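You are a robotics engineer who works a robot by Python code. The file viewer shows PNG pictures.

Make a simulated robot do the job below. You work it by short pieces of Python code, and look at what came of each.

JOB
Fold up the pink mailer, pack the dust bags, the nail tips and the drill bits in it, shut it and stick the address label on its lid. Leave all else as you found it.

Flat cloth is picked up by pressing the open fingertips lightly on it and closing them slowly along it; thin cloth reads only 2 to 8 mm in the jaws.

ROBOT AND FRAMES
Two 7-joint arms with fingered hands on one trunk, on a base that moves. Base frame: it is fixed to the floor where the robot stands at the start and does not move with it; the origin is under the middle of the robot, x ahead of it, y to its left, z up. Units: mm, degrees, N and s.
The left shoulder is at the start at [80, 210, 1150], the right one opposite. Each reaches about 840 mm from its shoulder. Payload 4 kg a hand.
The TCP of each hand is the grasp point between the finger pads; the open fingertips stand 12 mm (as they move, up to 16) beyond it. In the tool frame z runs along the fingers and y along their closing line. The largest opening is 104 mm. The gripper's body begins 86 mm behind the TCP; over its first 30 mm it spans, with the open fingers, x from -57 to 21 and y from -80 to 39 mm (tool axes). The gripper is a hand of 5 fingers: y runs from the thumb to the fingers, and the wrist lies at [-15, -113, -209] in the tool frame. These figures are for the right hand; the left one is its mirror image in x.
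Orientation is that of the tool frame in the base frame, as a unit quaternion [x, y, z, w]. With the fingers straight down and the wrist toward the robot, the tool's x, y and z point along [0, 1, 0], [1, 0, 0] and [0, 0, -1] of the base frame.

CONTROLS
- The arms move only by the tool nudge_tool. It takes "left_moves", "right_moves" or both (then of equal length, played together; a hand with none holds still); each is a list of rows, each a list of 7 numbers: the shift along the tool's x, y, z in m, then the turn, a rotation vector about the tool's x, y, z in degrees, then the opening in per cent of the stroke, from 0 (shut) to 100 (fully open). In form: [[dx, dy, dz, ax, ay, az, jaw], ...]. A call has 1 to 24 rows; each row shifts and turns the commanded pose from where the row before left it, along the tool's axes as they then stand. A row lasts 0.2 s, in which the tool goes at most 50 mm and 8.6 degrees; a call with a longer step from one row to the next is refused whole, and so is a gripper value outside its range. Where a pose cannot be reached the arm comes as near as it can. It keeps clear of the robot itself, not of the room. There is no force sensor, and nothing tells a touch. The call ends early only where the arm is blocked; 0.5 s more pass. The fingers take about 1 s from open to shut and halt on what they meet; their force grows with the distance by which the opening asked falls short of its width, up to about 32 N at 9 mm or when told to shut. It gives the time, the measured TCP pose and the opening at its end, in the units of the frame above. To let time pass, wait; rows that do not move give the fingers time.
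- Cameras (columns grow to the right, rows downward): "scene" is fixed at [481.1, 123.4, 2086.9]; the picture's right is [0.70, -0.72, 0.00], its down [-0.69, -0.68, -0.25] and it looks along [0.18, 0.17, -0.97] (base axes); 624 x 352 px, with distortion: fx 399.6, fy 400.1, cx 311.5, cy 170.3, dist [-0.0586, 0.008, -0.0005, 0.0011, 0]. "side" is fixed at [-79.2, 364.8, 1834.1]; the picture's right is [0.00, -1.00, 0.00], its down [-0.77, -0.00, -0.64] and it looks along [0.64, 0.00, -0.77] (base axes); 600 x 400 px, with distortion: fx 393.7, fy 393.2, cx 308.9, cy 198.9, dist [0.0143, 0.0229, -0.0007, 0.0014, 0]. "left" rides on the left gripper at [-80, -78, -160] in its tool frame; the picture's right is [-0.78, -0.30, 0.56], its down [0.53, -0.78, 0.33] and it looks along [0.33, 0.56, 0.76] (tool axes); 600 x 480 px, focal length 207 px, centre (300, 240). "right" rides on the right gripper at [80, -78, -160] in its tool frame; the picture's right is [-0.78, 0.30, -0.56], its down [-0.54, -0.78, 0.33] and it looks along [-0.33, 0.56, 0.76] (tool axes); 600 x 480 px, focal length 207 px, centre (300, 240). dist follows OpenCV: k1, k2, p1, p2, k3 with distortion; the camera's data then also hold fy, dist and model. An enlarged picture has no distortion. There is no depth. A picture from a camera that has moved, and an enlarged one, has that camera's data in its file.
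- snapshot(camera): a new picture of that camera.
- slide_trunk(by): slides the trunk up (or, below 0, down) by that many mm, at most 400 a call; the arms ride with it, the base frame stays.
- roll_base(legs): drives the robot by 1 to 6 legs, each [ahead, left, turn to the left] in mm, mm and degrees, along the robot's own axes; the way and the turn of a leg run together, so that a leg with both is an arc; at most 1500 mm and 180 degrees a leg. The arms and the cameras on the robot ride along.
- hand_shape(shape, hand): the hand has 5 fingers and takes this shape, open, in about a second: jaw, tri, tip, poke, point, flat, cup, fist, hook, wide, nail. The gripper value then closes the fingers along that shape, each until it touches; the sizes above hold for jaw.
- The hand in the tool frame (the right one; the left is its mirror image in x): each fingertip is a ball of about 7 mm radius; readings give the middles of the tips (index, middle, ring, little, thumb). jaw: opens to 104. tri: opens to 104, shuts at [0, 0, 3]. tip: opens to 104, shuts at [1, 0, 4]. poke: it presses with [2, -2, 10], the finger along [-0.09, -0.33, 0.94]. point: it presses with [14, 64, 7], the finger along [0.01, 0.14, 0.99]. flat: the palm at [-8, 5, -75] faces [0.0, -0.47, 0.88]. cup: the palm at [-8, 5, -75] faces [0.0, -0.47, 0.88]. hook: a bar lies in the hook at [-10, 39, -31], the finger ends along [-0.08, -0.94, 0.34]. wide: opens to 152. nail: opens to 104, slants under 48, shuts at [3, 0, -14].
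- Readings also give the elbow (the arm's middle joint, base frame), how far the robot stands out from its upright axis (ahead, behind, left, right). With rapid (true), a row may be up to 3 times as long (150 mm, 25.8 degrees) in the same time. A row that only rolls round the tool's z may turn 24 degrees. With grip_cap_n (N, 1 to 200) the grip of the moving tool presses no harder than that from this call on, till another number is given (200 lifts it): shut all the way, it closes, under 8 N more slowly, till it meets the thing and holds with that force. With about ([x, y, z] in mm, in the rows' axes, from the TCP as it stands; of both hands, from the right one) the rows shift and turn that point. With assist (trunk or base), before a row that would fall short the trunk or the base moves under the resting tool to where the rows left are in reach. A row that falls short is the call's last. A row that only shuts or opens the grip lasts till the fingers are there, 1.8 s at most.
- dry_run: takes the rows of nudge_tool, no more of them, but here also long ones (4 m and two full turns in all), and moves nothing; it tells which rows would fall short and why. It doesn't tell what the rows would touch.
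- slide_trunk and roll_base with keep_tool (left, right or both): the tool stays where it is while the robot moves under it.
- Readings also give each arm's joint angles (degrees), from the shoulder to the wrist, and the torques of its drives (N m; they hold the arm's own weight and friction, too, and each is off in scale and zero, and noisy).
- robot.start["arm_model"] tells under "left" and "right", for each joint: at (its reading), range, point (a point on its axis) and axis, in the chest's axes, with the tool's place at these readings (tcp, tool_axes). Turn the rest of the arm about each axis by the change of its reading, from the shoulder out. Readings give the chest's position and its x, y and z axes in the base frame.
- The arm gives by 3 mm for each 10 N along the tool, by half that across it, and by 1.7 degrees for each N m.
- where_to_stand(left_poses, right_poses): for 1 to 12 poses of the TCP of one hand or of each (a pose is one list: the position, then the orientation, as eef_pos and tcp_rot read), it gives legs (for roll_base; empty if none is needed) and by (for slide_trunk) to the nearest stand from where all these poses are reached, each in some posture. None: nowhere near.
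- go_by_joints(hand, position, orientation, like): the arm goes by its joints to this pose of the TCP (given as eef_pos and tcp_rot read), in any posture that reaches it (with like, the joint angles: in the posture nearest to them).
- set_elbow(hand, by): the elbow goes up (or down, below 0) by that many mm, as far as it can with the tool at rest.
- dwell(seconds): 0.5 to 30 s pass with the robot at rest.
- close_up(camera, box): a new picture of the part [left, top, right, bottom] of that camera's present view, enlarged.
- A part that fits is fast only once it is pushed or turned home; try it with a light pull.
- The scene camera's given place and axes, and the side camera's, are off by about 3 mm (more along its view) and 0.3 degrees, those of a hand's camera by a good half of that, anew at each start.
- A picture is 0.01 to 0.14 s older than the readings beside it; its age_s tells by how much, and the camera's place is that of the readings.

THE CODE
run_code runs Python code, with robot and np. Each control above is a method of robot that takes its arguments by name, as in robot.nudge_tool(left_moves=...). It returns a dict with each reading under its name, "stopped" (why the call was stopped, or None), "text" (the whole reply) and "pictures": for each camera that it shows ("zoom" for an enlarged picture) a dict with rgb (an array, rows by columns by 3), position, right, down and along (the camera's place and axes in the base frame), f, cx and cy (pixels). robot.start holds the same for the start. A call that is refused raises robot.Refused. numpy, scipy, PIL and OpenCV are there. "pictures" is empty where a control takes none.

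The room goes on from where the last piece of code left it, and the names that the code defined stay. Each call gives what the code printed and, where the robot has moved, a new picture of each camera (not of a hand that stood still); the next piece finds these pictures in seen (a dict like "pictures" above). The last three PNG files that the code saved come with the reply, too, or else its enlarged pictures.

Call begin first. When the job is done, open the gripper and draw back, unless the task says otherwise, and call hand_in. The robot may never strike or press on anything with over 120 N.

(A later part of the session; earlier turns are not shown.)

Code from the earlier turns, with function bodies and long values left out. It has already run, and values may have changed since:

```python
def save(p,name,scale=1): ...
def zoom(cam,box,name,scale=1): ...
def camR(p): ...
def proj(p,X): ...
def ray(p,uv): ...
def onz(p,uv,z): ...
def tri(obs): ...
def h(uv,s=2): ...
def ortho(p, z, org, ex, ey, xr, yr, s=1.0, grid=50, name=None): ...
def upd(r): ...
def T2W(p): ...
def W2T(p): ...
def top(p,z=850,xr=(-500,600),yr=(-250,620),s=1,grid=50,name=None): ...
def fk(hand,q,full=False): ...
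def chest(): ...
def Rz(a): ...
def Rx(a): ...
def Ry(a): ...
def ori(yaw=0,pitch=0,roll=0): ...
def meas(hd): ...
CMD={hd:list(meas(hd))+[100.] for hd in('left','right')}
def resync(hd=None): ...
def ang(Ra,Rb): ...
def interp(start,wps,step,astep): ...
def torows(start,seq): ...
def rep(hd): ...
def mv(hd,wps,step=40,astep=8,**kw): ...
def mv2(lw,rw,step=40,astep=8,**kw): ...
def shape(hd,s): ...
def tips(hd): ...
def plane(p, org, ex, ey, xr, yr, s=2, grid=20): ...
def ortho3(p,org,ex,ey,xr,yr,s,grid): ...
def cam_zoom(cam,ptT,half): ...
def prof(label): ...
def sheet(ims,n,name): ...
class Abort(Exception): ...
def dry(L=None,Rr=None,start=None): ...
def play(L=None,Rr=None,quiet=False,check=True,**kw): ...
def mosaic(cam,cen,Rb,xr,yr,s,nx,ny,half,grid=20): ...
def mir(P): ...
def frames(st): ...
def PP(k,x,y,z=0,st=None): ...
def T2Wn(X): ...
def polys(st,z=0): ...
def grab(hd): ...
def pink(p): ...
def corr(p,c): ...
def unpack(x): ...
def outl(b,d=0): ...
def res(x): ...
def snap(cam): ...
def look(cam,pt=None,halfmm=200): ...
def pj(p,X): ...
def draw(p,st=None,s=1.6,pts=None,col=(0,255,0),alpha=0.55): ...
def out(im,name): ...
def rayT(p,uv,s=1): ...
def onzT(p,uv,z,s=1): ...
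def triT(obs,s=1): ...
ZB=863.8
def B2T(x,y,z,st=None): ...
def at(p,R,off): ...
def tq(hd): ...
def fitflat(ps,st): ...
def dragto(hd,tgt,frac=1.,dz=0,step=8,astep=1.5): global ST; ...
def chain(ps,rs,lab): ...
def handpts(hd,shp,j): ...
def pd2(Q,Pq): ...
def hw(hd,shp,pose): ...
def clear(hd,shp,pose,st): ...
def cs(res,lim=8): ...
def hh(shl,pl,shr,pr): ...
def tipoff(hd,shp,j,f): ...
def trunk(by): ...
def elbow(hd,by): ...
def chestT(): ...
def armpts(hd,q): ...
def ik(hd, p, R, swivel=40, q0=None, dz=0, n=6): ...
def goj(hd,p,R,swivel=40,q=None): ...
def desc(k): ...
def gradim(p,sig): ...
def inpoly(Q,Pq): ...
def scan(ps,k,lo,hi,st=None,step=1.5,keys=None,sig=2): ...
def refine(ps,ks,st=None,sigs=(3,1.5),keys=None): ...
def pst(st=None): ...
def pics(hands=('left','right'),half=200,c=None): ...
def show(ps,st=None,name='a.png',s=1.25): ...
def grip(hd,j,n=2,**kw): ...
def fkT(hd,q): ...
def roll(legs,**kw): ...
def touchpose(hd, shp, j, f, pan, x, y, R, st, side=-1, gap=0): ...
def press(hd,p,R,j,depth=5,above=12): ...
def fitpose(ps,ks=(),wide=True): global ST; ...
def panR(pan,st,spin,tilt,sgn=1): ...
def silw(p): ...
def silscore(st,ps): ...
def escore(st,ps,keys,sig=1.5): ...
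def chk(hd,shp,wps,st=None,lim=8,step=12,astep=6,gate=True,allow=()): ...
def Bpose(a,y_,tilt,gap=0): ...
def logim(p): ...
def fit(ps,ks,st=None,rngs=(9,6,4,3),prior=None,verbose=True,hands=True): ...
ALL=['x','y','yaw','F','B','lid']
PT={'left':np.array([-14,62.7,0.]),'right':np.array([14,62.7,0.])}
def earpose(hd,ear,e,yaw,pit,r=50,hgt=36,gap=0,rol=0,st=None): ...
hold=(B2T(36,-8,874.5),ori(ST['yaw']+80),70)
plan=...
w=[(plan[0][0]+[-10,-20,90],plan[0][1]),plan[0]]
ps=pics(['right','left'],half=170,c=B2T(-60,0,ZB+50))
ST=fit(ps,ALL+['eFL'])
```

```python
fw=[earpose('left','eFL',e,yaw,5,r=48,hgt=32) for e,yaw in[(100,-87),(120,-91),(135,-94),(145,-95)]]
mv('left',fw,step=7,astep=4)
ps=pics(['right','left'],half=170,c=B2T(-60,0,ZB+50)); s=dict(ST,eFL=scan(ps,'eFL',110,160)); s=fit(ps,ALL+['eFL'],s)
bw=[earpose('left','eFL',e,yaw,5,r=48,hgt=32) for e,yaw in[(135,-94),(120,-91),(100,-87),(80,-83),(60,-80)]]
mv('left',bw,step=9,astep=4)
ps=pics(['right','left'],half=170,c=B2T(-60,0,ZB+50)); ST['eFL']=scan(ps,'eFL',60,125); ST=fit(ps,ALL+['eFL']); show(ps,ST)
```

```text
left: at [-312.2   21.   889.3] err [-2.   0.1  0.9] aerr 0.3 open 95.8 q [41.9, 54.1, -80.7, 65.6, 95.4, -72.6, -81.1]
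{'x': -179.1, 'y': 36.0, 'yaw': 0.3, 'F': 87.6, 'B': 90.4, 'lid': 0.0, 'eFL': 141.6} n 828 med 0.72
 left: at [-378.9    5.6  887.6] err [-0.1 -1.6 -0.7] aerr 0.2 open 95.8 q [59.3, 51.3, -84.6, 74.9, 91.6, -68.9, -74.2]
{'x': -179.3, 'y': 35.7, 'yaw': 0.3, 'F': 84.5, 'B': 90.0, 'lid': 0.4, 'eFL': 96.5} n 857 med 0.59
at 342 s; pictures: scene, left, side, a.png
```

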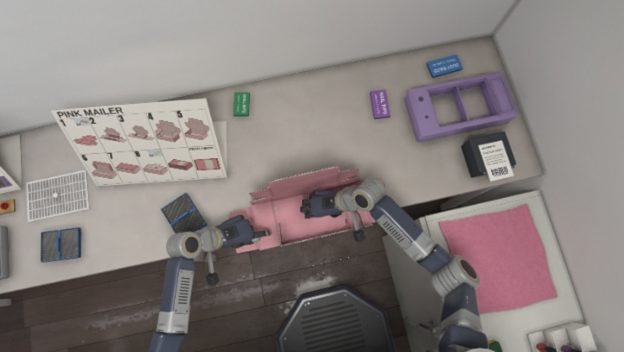

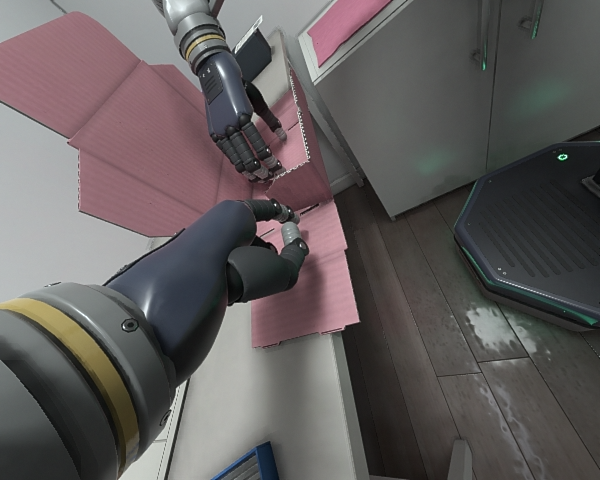

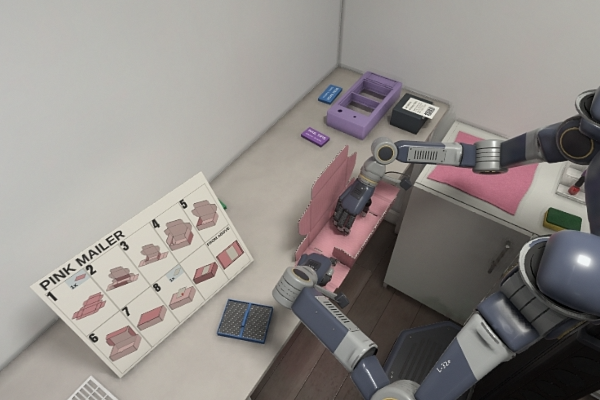

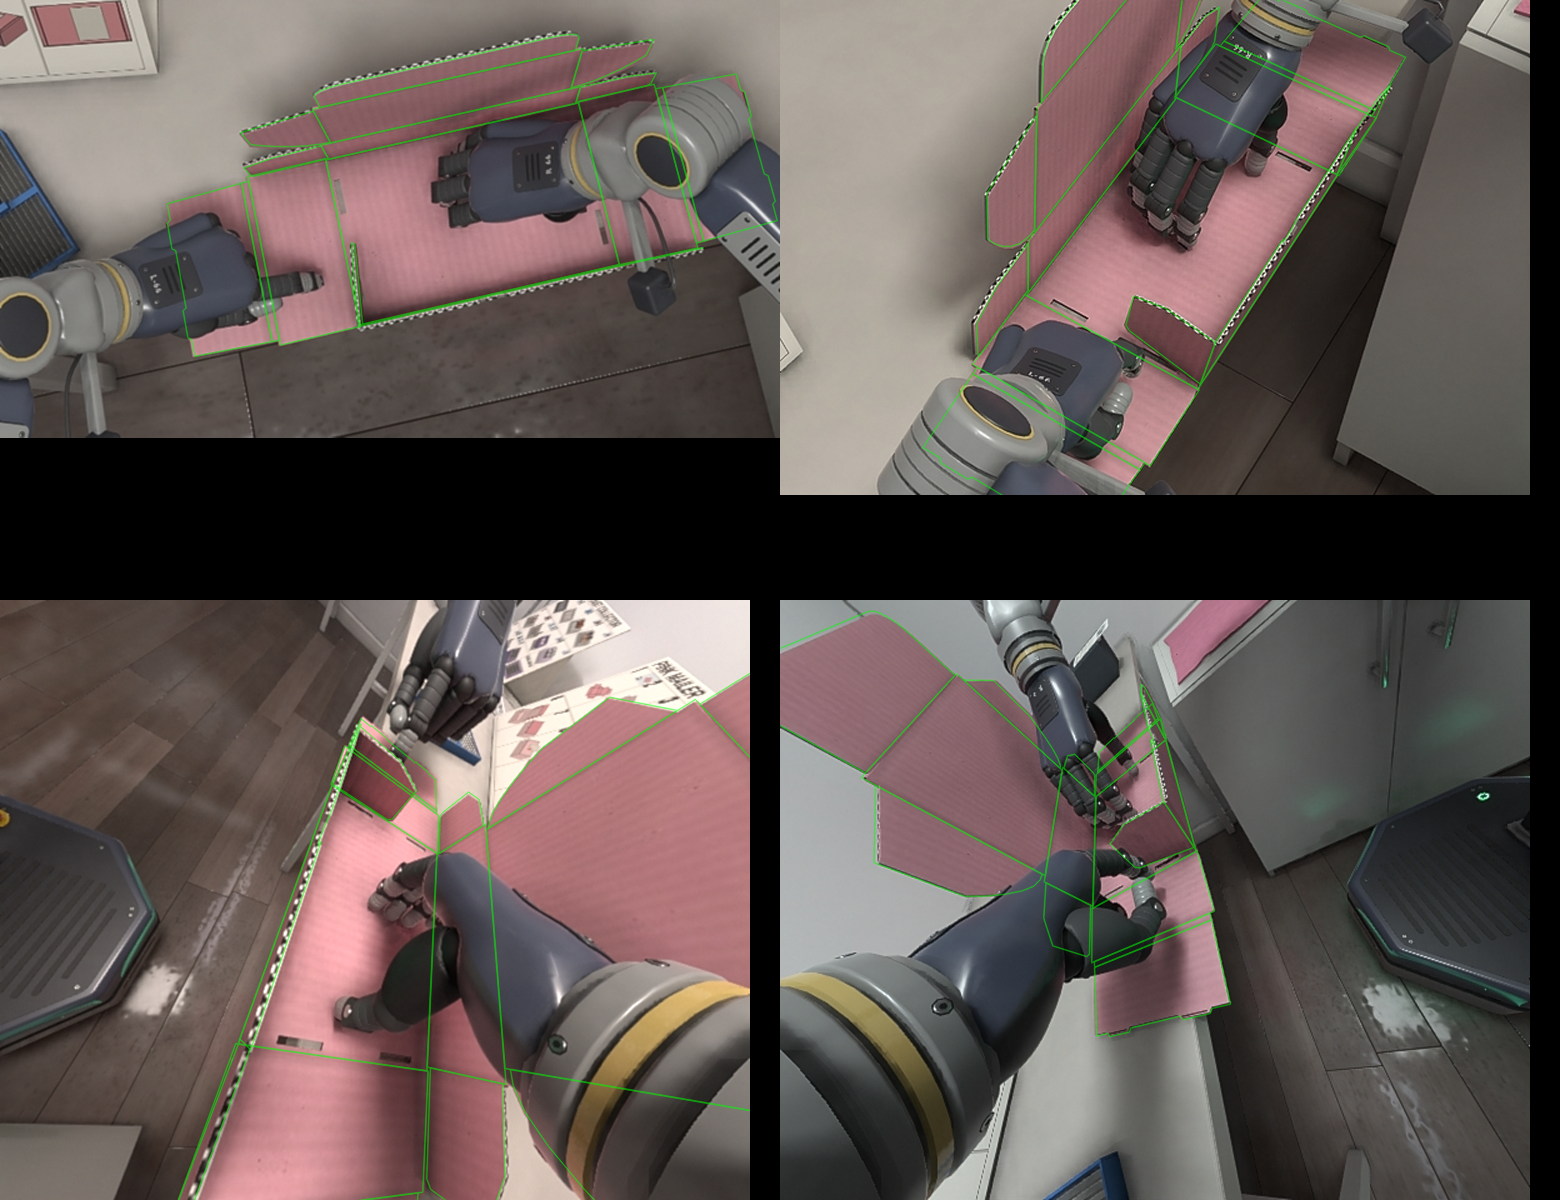

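```python
def foldear(hd,ear,sched,hgt,back_to,approach):
    global ST
    fw=[earpose(hd,ear,e,yaw,pit,r=48,hgt=hgt) for e,yaw,pit in sched]
    chk(hd,'point',approach+fw[:1],lim=12)
    for (e,_,_),pose in zip(sched,fw):
        c=clear(hd,'point',pose,dict(ST,**{ear:max(e,0)})); c.pop(ear)
        if cs(c,6): print(e,cs(c,6))
    b_=dry(**{('L' if hd=='left' else 'Rr'):interp(CMD[hd],approach+fw,50,15)})
    if b_: raise Abort(str(b_))
    mv(hd,approach,step=20,quiet=True); mv(hd,fw[:1],step=10,quiet=True); mv(hd,fw[1:],step=7,astep=4)
    c=B2T(-60 if hd=='left' else 60,0,ZB+50)
    ps=pics(half=170,c=c); s=dict(ST,**{ear:scan(ps,ear,110,160)}); s=fit(ps,ALL+[ear],s)
    mv(hd,[p for (e,_,_),p in zip(sched,fw) if e>=back_to][::-1][1:],step=9,astep=4,quiet=True)
    ps=pics(half=170,c=c); ST[ear]=scan(ps,ear,60,125); ST=fit(ps,ALL+[ear]); show(ps,ST)
sched=[(-14,-72,14),(0,-70,12),(20,-67,10),(40,-64,9),(60,-60,8),(80,-57,6),(100,-53,4),(120,-50,3),(133,-47,1),(142,-45,0)]
p0=earpose('left','eBL',-14,-72,14,r=48,hgt=36)
appr=[(CMD['left'][0]+[-75,10,15],),(p0[0]+[-35,-45,15],p0[1]),(p0[0]+[-35,5,5],p0[1])]
foldear('left','eBL',sched,36,60,appr)
```

```text
left path clear: eBL:9(thumb-)
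 left: at [-307.5   32.   899.7] err [-1.5 -1.3  1.1] aerr 0.4 open 95.8 q [53.1, 49.1, -90.0, 89.9, 55.1, -53.2, -10.0]
{'x': -173.6, 'y': 39.4, 'yaw': 1.6, 'F': 85.8, 'B': 95.3, 'lid': -16.8, 'eBL': 136.8} n 348 med 0.8
{'x': -172.7, 'y': 31.2, 'yaw': 4.2, 'F': 82.4, 'B': 83.0, 'lid': -4.4, 'eBL': 101.6} n 737 med 0.62
at 355 s; pictures: scene, left, side, a.png
```

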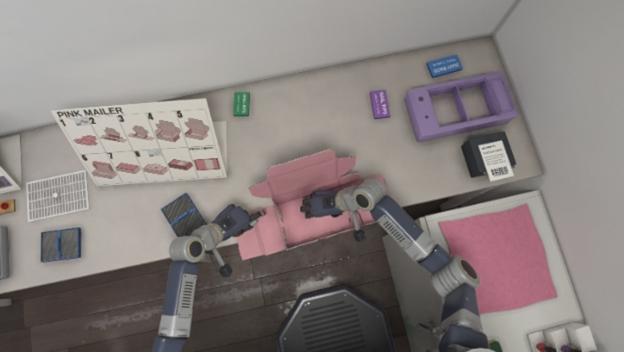

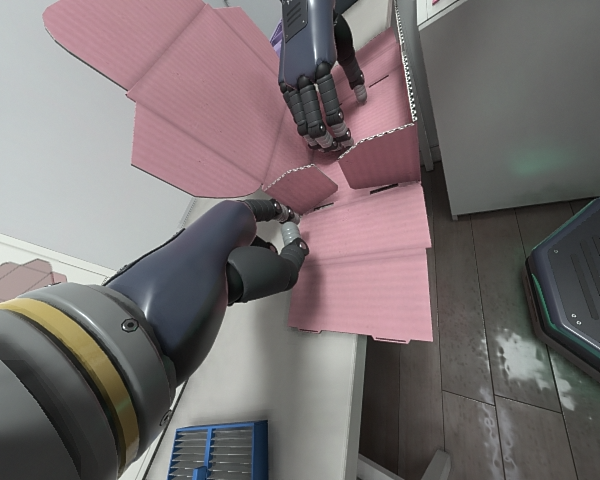

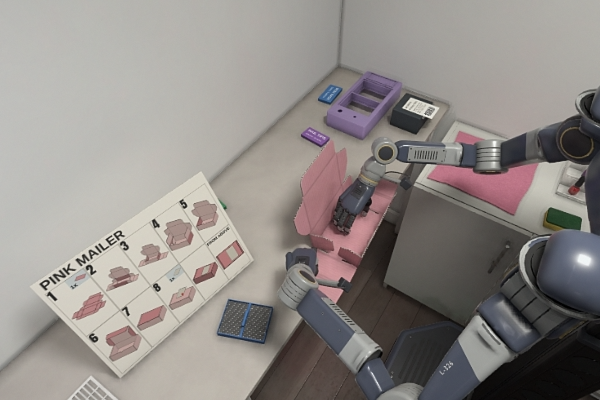

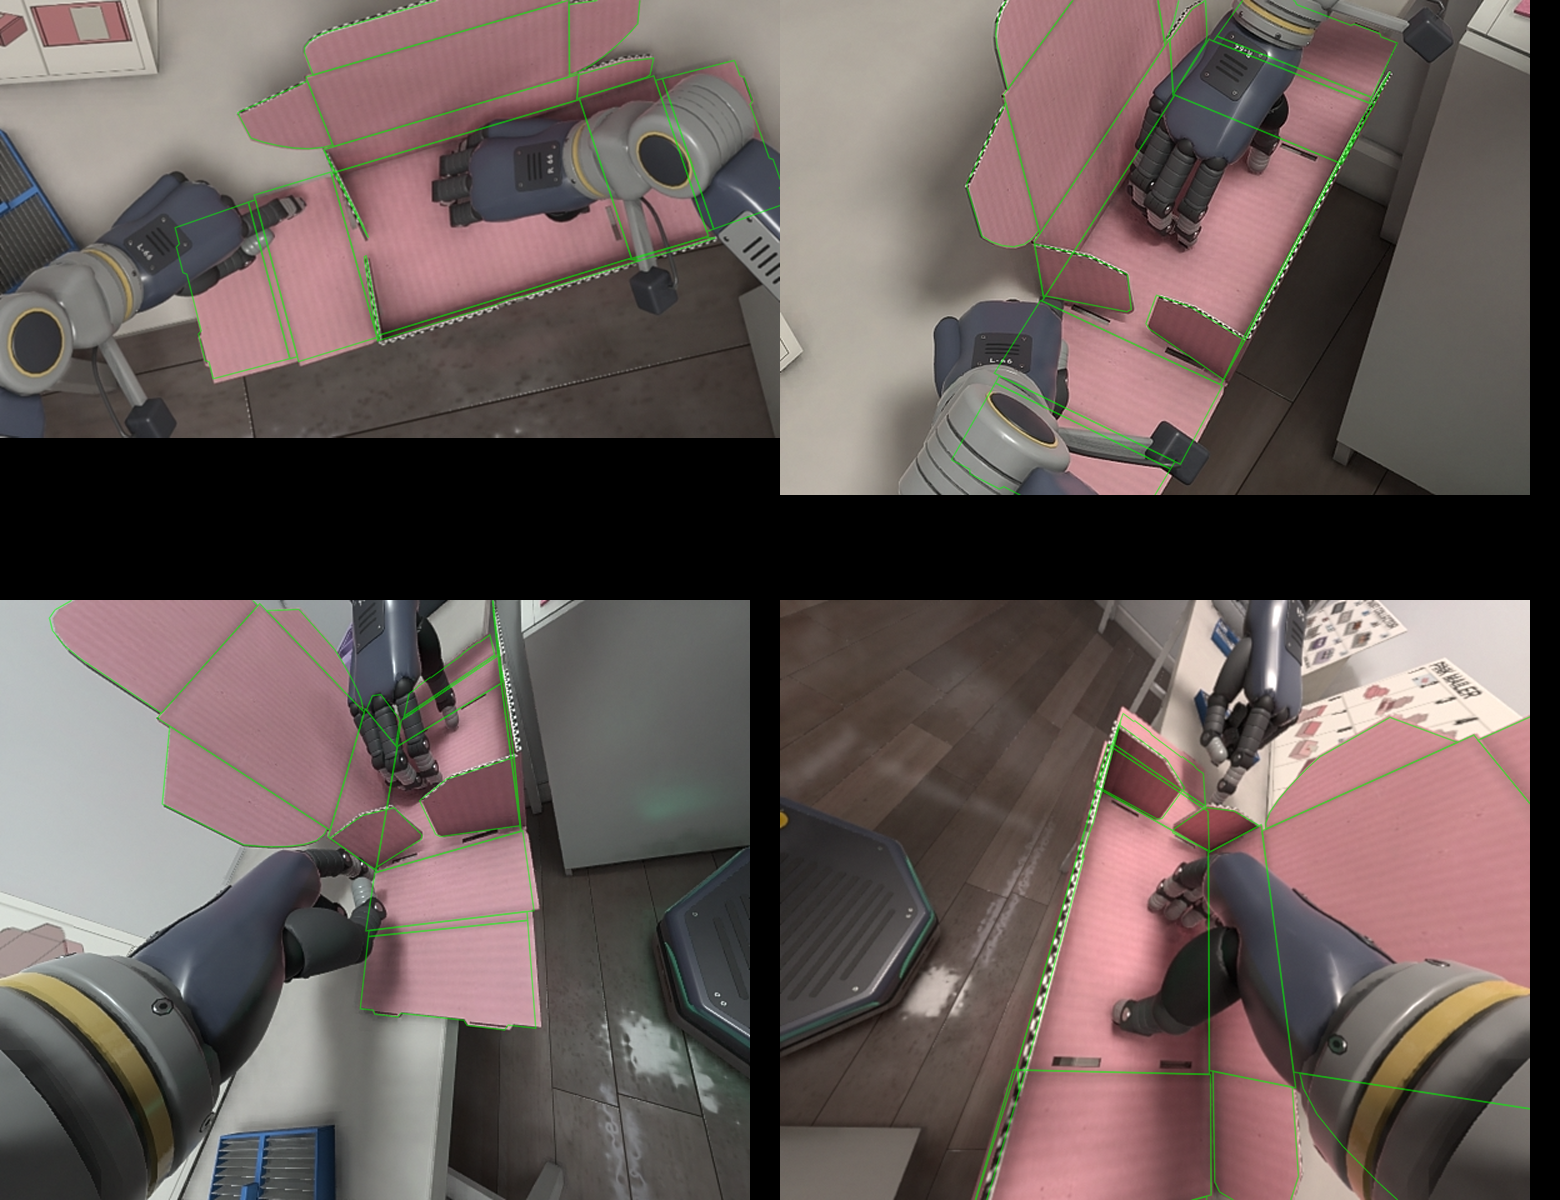

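```python
mv('left',[(CMD['left'][0]+[-50,-20,40],),([-420,0,1000],ori(-55,10))],step=25)
KS=ALL+['eFL','eBL','eFR','eBR']
for dt in(0,30):
    if dt: upd(robot.dwell(seconds=dt))
    ps=pics(half=170,c=B2T(-30,0,ZB+70)); ST=fit(ps,KS)
show(ps,ST)
```

```text
left: at [-420.    -2.8 1000.2] err [-0.  -2.8  0.2] aerr 0.2 open 95.8 q [76.8, 57.6, -83.5, 97.2, 89.5, -63.5, -44.8]
{'x': -171.9, 'y': 29.1, 'yaw': 4.6, 'F': 82.7, 'B': 80.0, 'lid': -1.2, 'eFL': 95.7, 'eBL': 100.0, 'eFR': -1.2, 'eBR': -2.5} n 918 med 0.56
{'x': -171.9, 'y': 29.1, 'yaw': 4.6, 'F': 82.8, 'B': 80.1, 'lid': -1.2, 'eFL': 95.5, 'eBL': 99.6, 'eFR': -1.2, 'eBR': -2.6} n 908 med 0.59
at 387 s; pictures: scene, left, side, a.png
```

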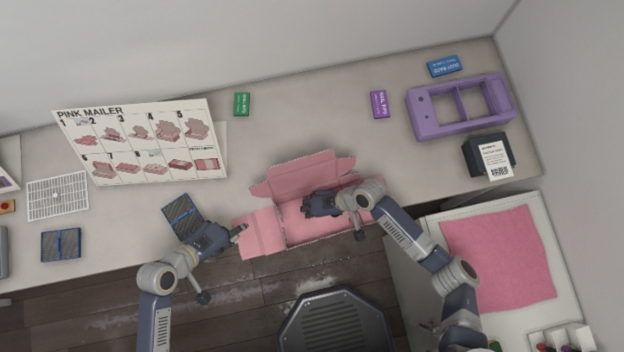

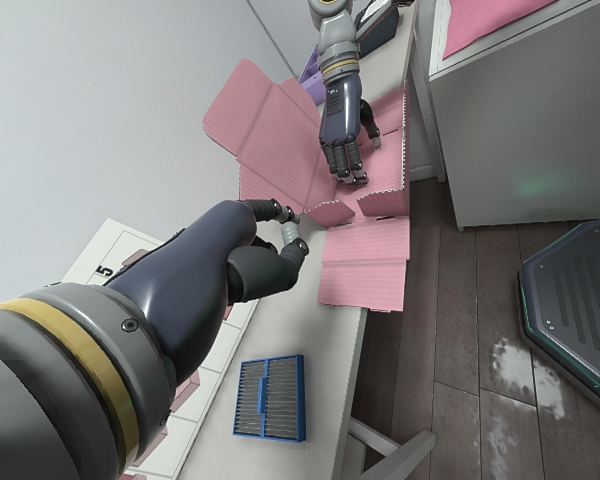

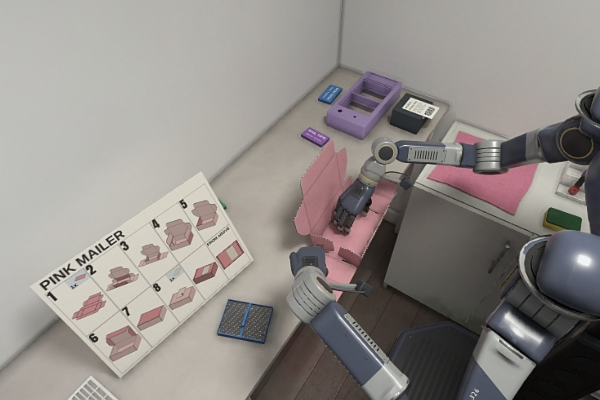

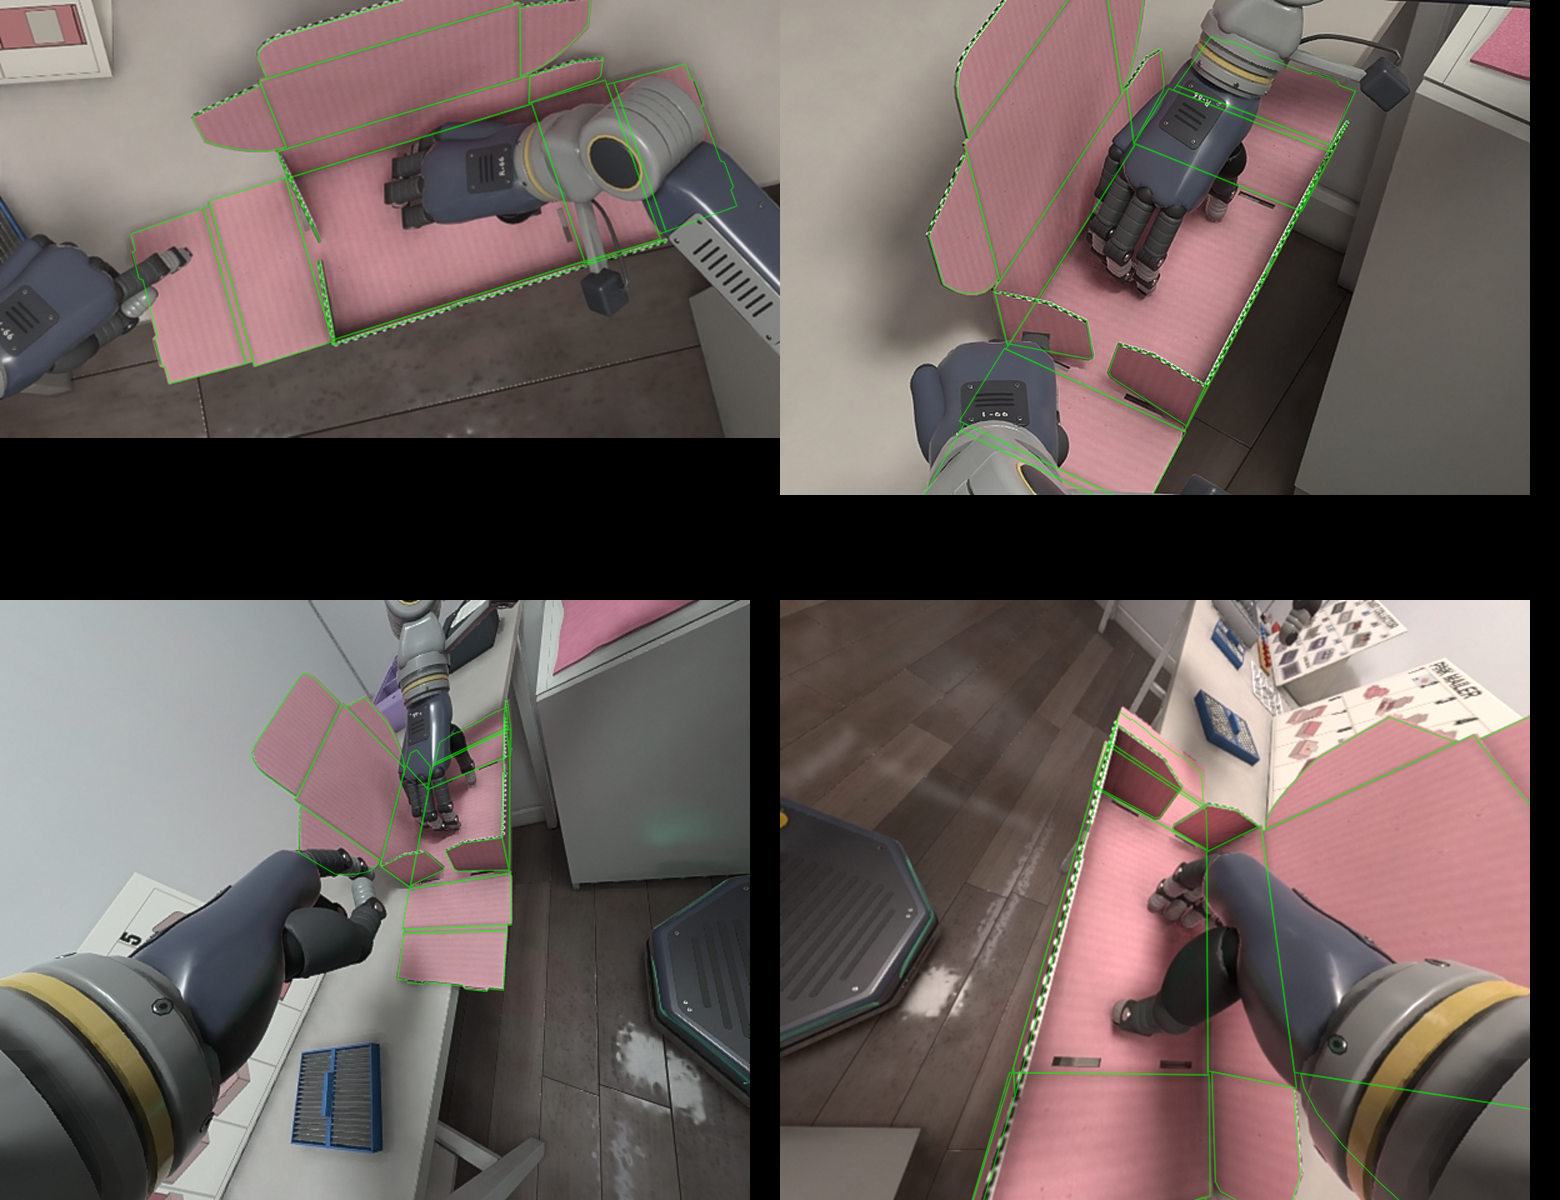

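```python
print(cs(clear('right','jaw',(*meas('right'),70),ST),15))
mv('right',[(CMD['right'][0]+[0,0,14],)],step=5,quiet=True)
mv('right',[(CMD['right'][0]+[0,-12,20],),(CMD['right'][0]+[30,-25,110],),([40,-10,1010],ori(55,10))],step=20)
ps=pics(half=170,c=B2T(0,0,ZB+70)); ST=refine(ps,['B']); ST=fit(ps,KS); show(ps,ST)
```

```text
base:-0(middle+) table:2(middle) B:13(little+)
 right: at [  40.1   -9.2 1009.3] err [ 0.1  0.8 -0.7] aerr 0.4 open 71.2 q [67.7, 34.2, -55.5, 101.6, 69.1, -87.6, -46.3]
{'x': -172.4, 'y': 29.0, 'yaw': 4.6, 'F': 80.5, 'B': 79.9, 'lid': -0.9, 'eFL': 94.9, 'eBL': 99.9, 'eFR': -0.6, 'eBR': -1.0} n 1308 med 0.55
at 391 s; pictures: scene, right, side, a.png
```

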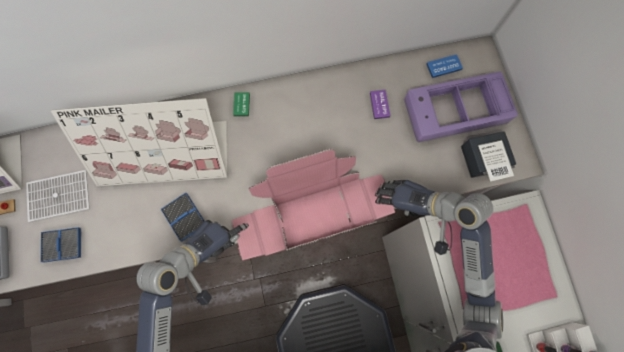

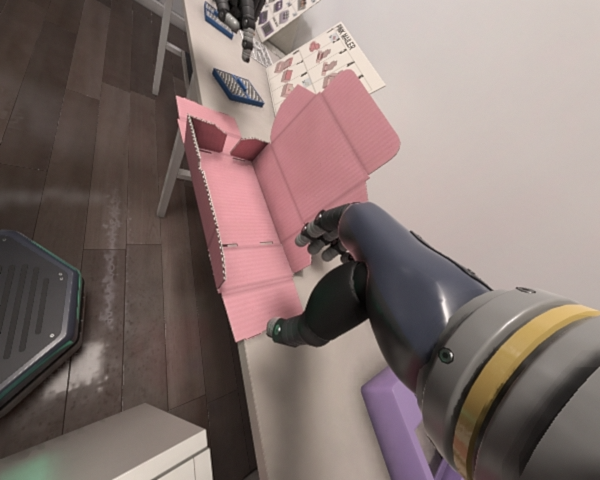

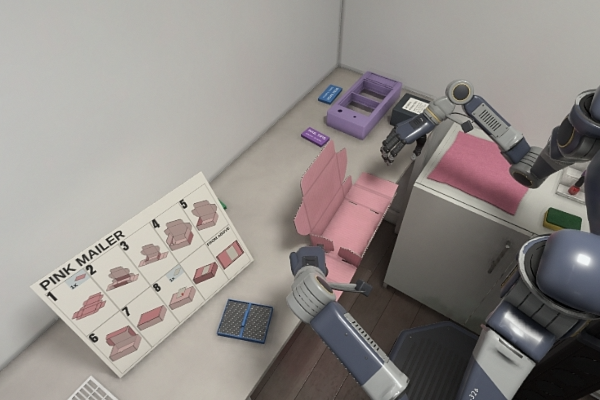

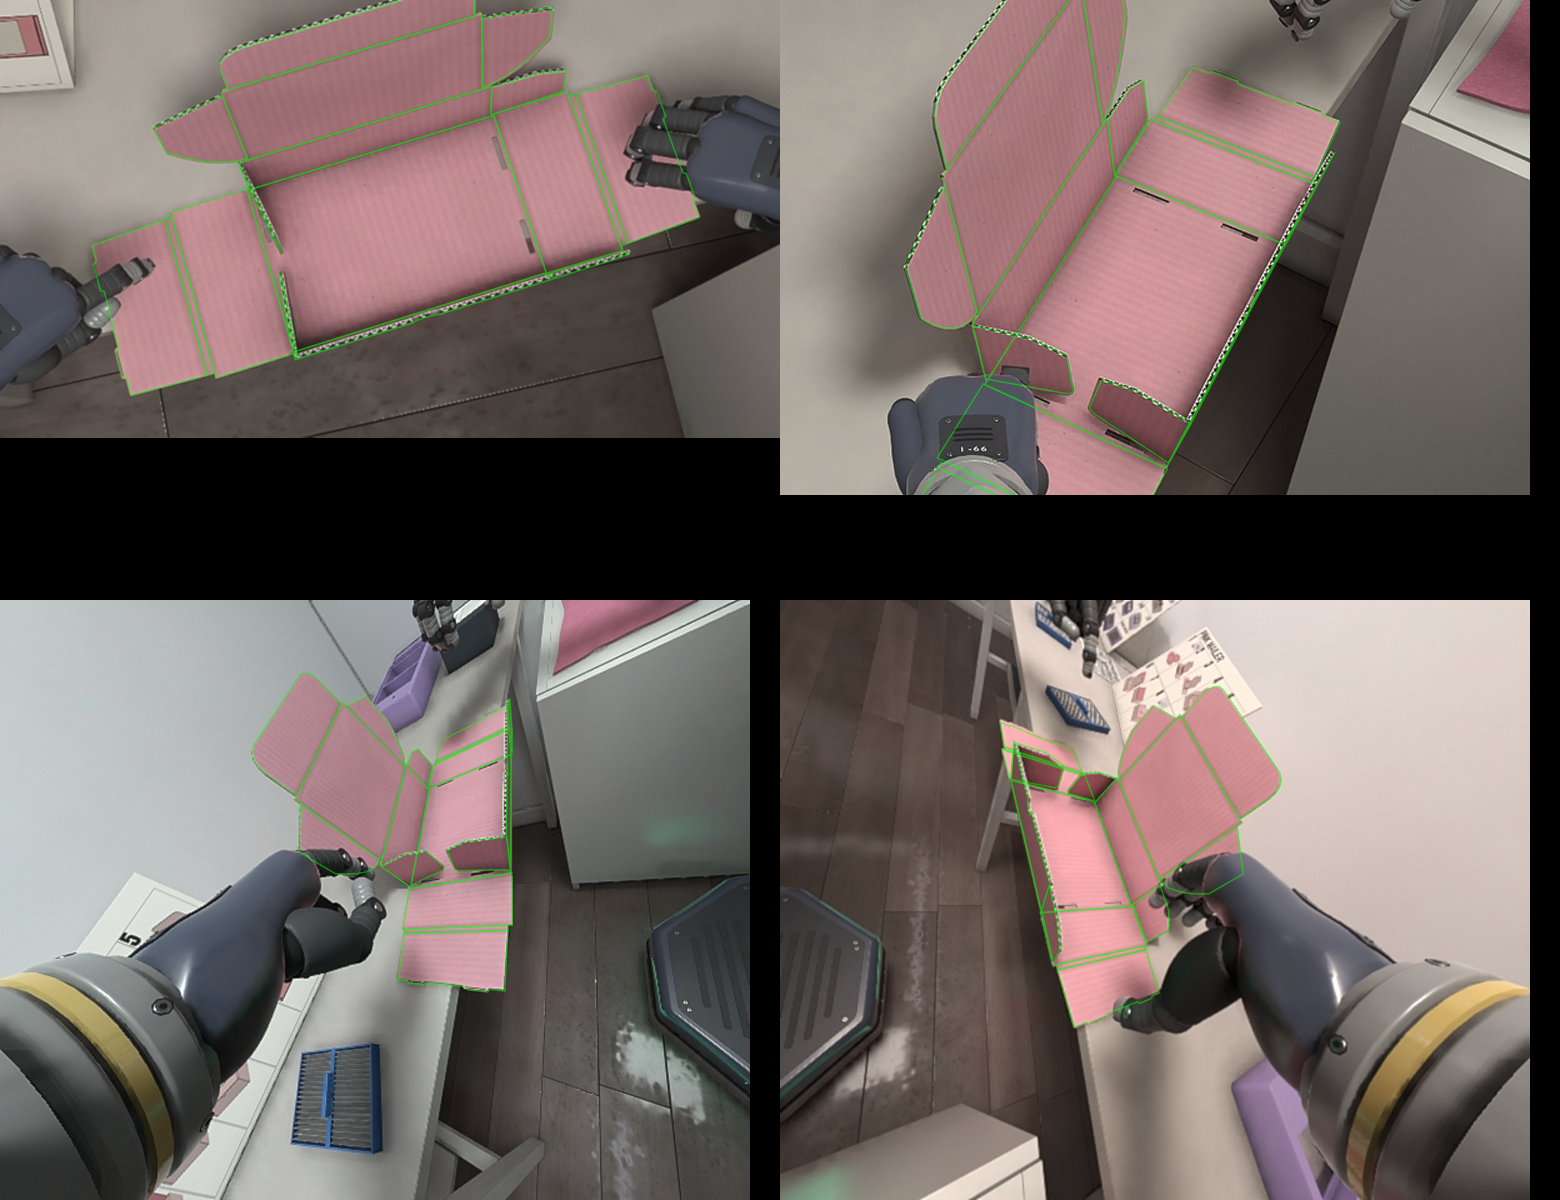

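```python
shape('left','jaw'); shape('right','point')
hold=(B2T(-18,-5,874.5),ori(ST['yaw']-84),62)
w=[(hold[0]+[-10,-5,130],hold[1],62),(hold[0]+[0,0,12],hold[1],62)]
chk('left','jaw',w,lim=15); mv('left',w[:1],step=30); press('left',*hold,depth=7)
ps=pics(half=170,c=B2T(0,0,ZB+70)); ST=fit(ps,KS)
ST0=dict(ST); ST['F']=87
sched=[(-14,70,5),(0,70,5),(20,73,5),(40,76,5),(60,80,5),(80,83,5),(100,87,5),(120,91,5),(133,93,5),(142,95,5)]
p0=earpose('right','eFR',-14,70,5,r=48,hgt=28)
print(hh('jaw',CMD['left'],'point',earpose('right','eFR',142,95,5,r=48,hgt=28)))
foldear('right','eFR',sched,28,60,[(p0[0]+[10,-25,90],p0[1]),(p0[0]+[0,-10,0],)])
```

```text
left jaw [[-6.4, 58.8, 2.4], [11.6, 50.7, 4.0], [28.2, 54.9, 0.9], [42.9, 46.6, -14.2], [-1.2, -56.5, 2.2]]
right point [[14.4, 63.3, -0.4], [-10.2, -7.9, -52.5], [-25.0, -10.0, -59.8], [-37.4, -10.0, -59.8], [17.6, 32.6, -26.7]]
left path clear: base:12(index+) table:15(index)
 left: at [-199.1   16.8 1006.7] err [ 0.8 -0.7  2.2] aerr 0.2 open 64.9 q [31.6, 68.1, -81.8, 85.6, 86.1, -63.5, -32.3]
 left: at [-189.    22.5  874.8] err [ 1.  -0.   7.3] aerr 0.3 open 64.5 q [28.0, 55.1, -88.1, 71.6, 81.4, -51.7, -44.8]
dtorque [-0.5 -1.9 -2.6 -2.8 -0.6 -0.5 -0.1] [871.3 871.4 875.3 886.3 872.4]
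{'x': -172.2, 'y': 29.3, 'yaw': 4.6, 'F': 81.0, 'B': 80.1, 'lid': -1.2, 'eFL': 102.9, 'eBL': 100.0, 'eFR': -0.4, 'eBR': -0.9} n 1020 med 0.57
hands 35 index/index
right path clear: eFR:9(index-)
 right: at [-36.7  26.3 886.5] err [ 1.2  1.4 -0.5] aerr 0.4 open 96.1 q [37.5, 46.3, -60.5, 60.8, 81.3, -87.0, -88.8]
{'x': -172.4, 'y': 29.3, 'yaw': 4.7, 'F': 86.9, 'B': 80.6, 'lid': -1.7, 'eFR': 142.8} n 906 med 0.55
{'x': -172.0, 'y': 29.1, 'yaw': 4.6, 'F': 87.0, 'B': 80.0, 'lid': -1.2, 'eFR': 95.2} n 1005 med 0.67
at 410 s; pictures: scene, right, left, side, a.png
```

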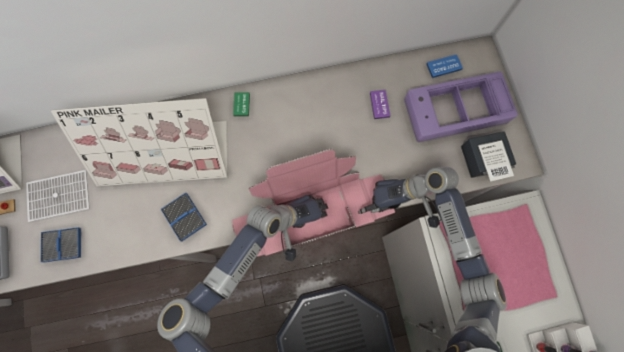

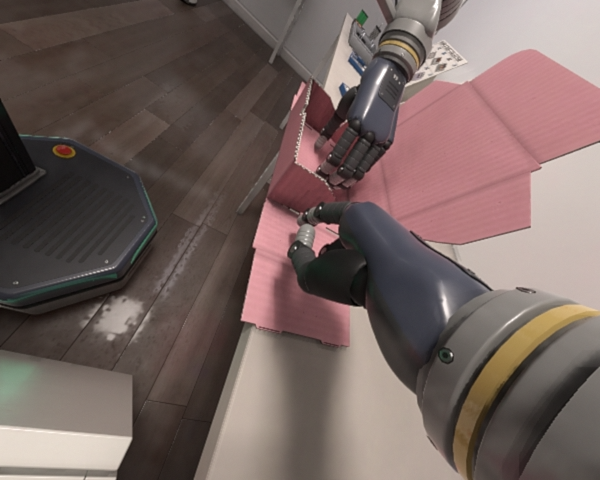

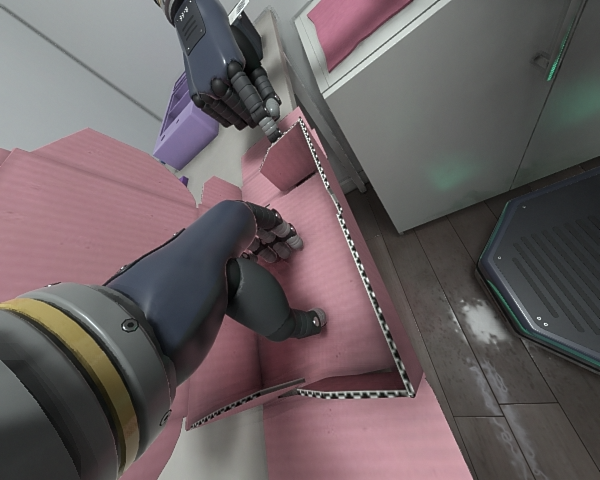

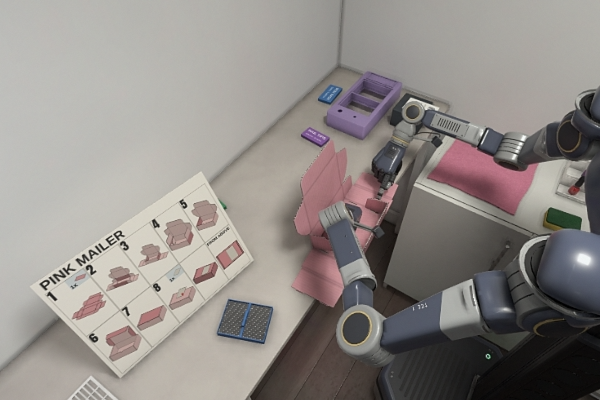

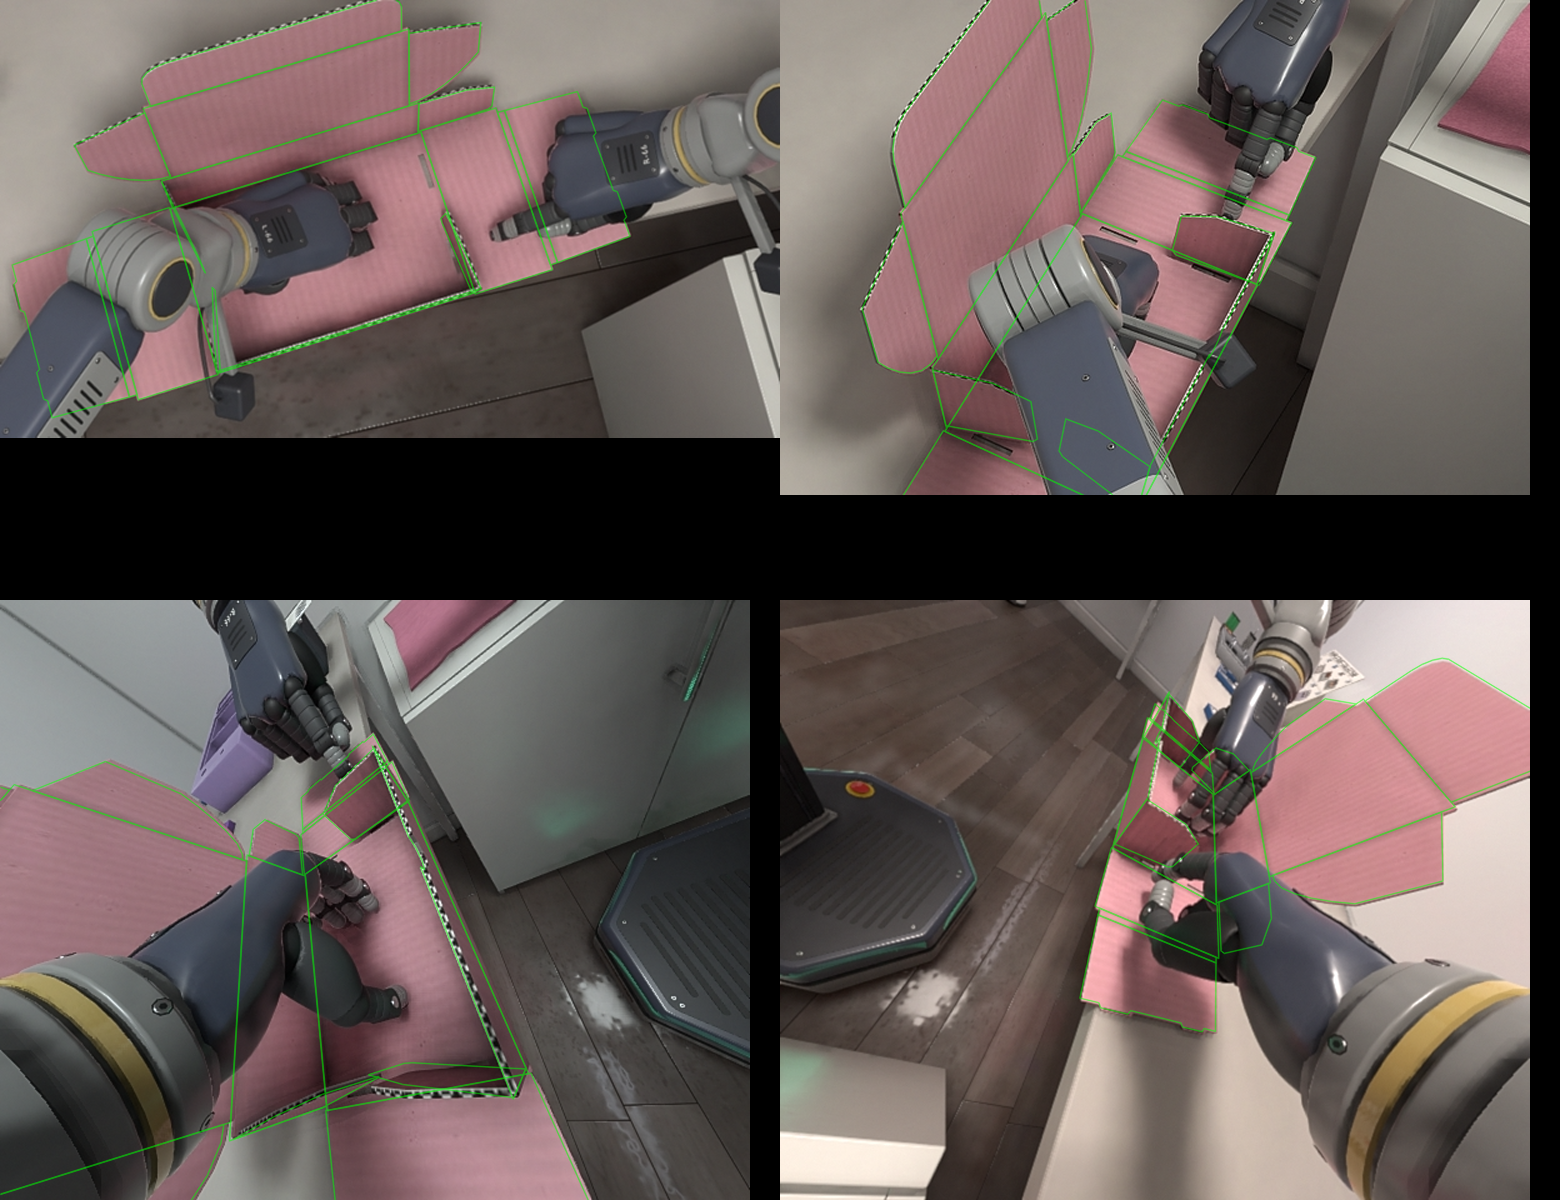

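```python
ST['eFL']=95.5
sched=[(-14,72,14),(0,70,12),(20,67,10),(40,64,9),(60,60,8),(80,57,6),(100,53,4),(120,50,3),(132,47,1),(140,45,0)]
p0=earpose('right','eBR',-14,72,14,r=48,hgt=34)
print(hh('jaw',CMD['left'],'point',earpose('right','eBR',142,45,0,r=48,hgt=34)))
appr=[(CMD['right'][0]+[75,10,20],),(p0[0]+[35,-45,15],p0[1]),(p0[0]+[35,5,5],p0[1])]
ST['B']=83
foldear('right','eBR',sched,34,60,appr)
```

```text
hands 28 ring/index
right path clear: eBR:5(index-)
 right: at [-44.4  38.8 899.9] err [ 0.1 -2.3 -1. ] aerr 0.1 open 0.3 q [48.5, 32.5, -64.2, 87.3, 48.9, -69.3, -32.8]
{'x': -172.4, 'y': 29.0, 'yaw': 4.6, 'F': 86.4, 'B': 86.4, 'lid': -1.1, 'eBR': 136.6} n 858 med 0.53
{'x': -172.0, 'y': 29.3, 'yaw': 4.6, 'F': 87.4, 'B': 85.1, 'lid': -1.2, 'eBR': 94.3} n 969 med 0.56
at 424 s; pictures: scene, right, side, a.png
```

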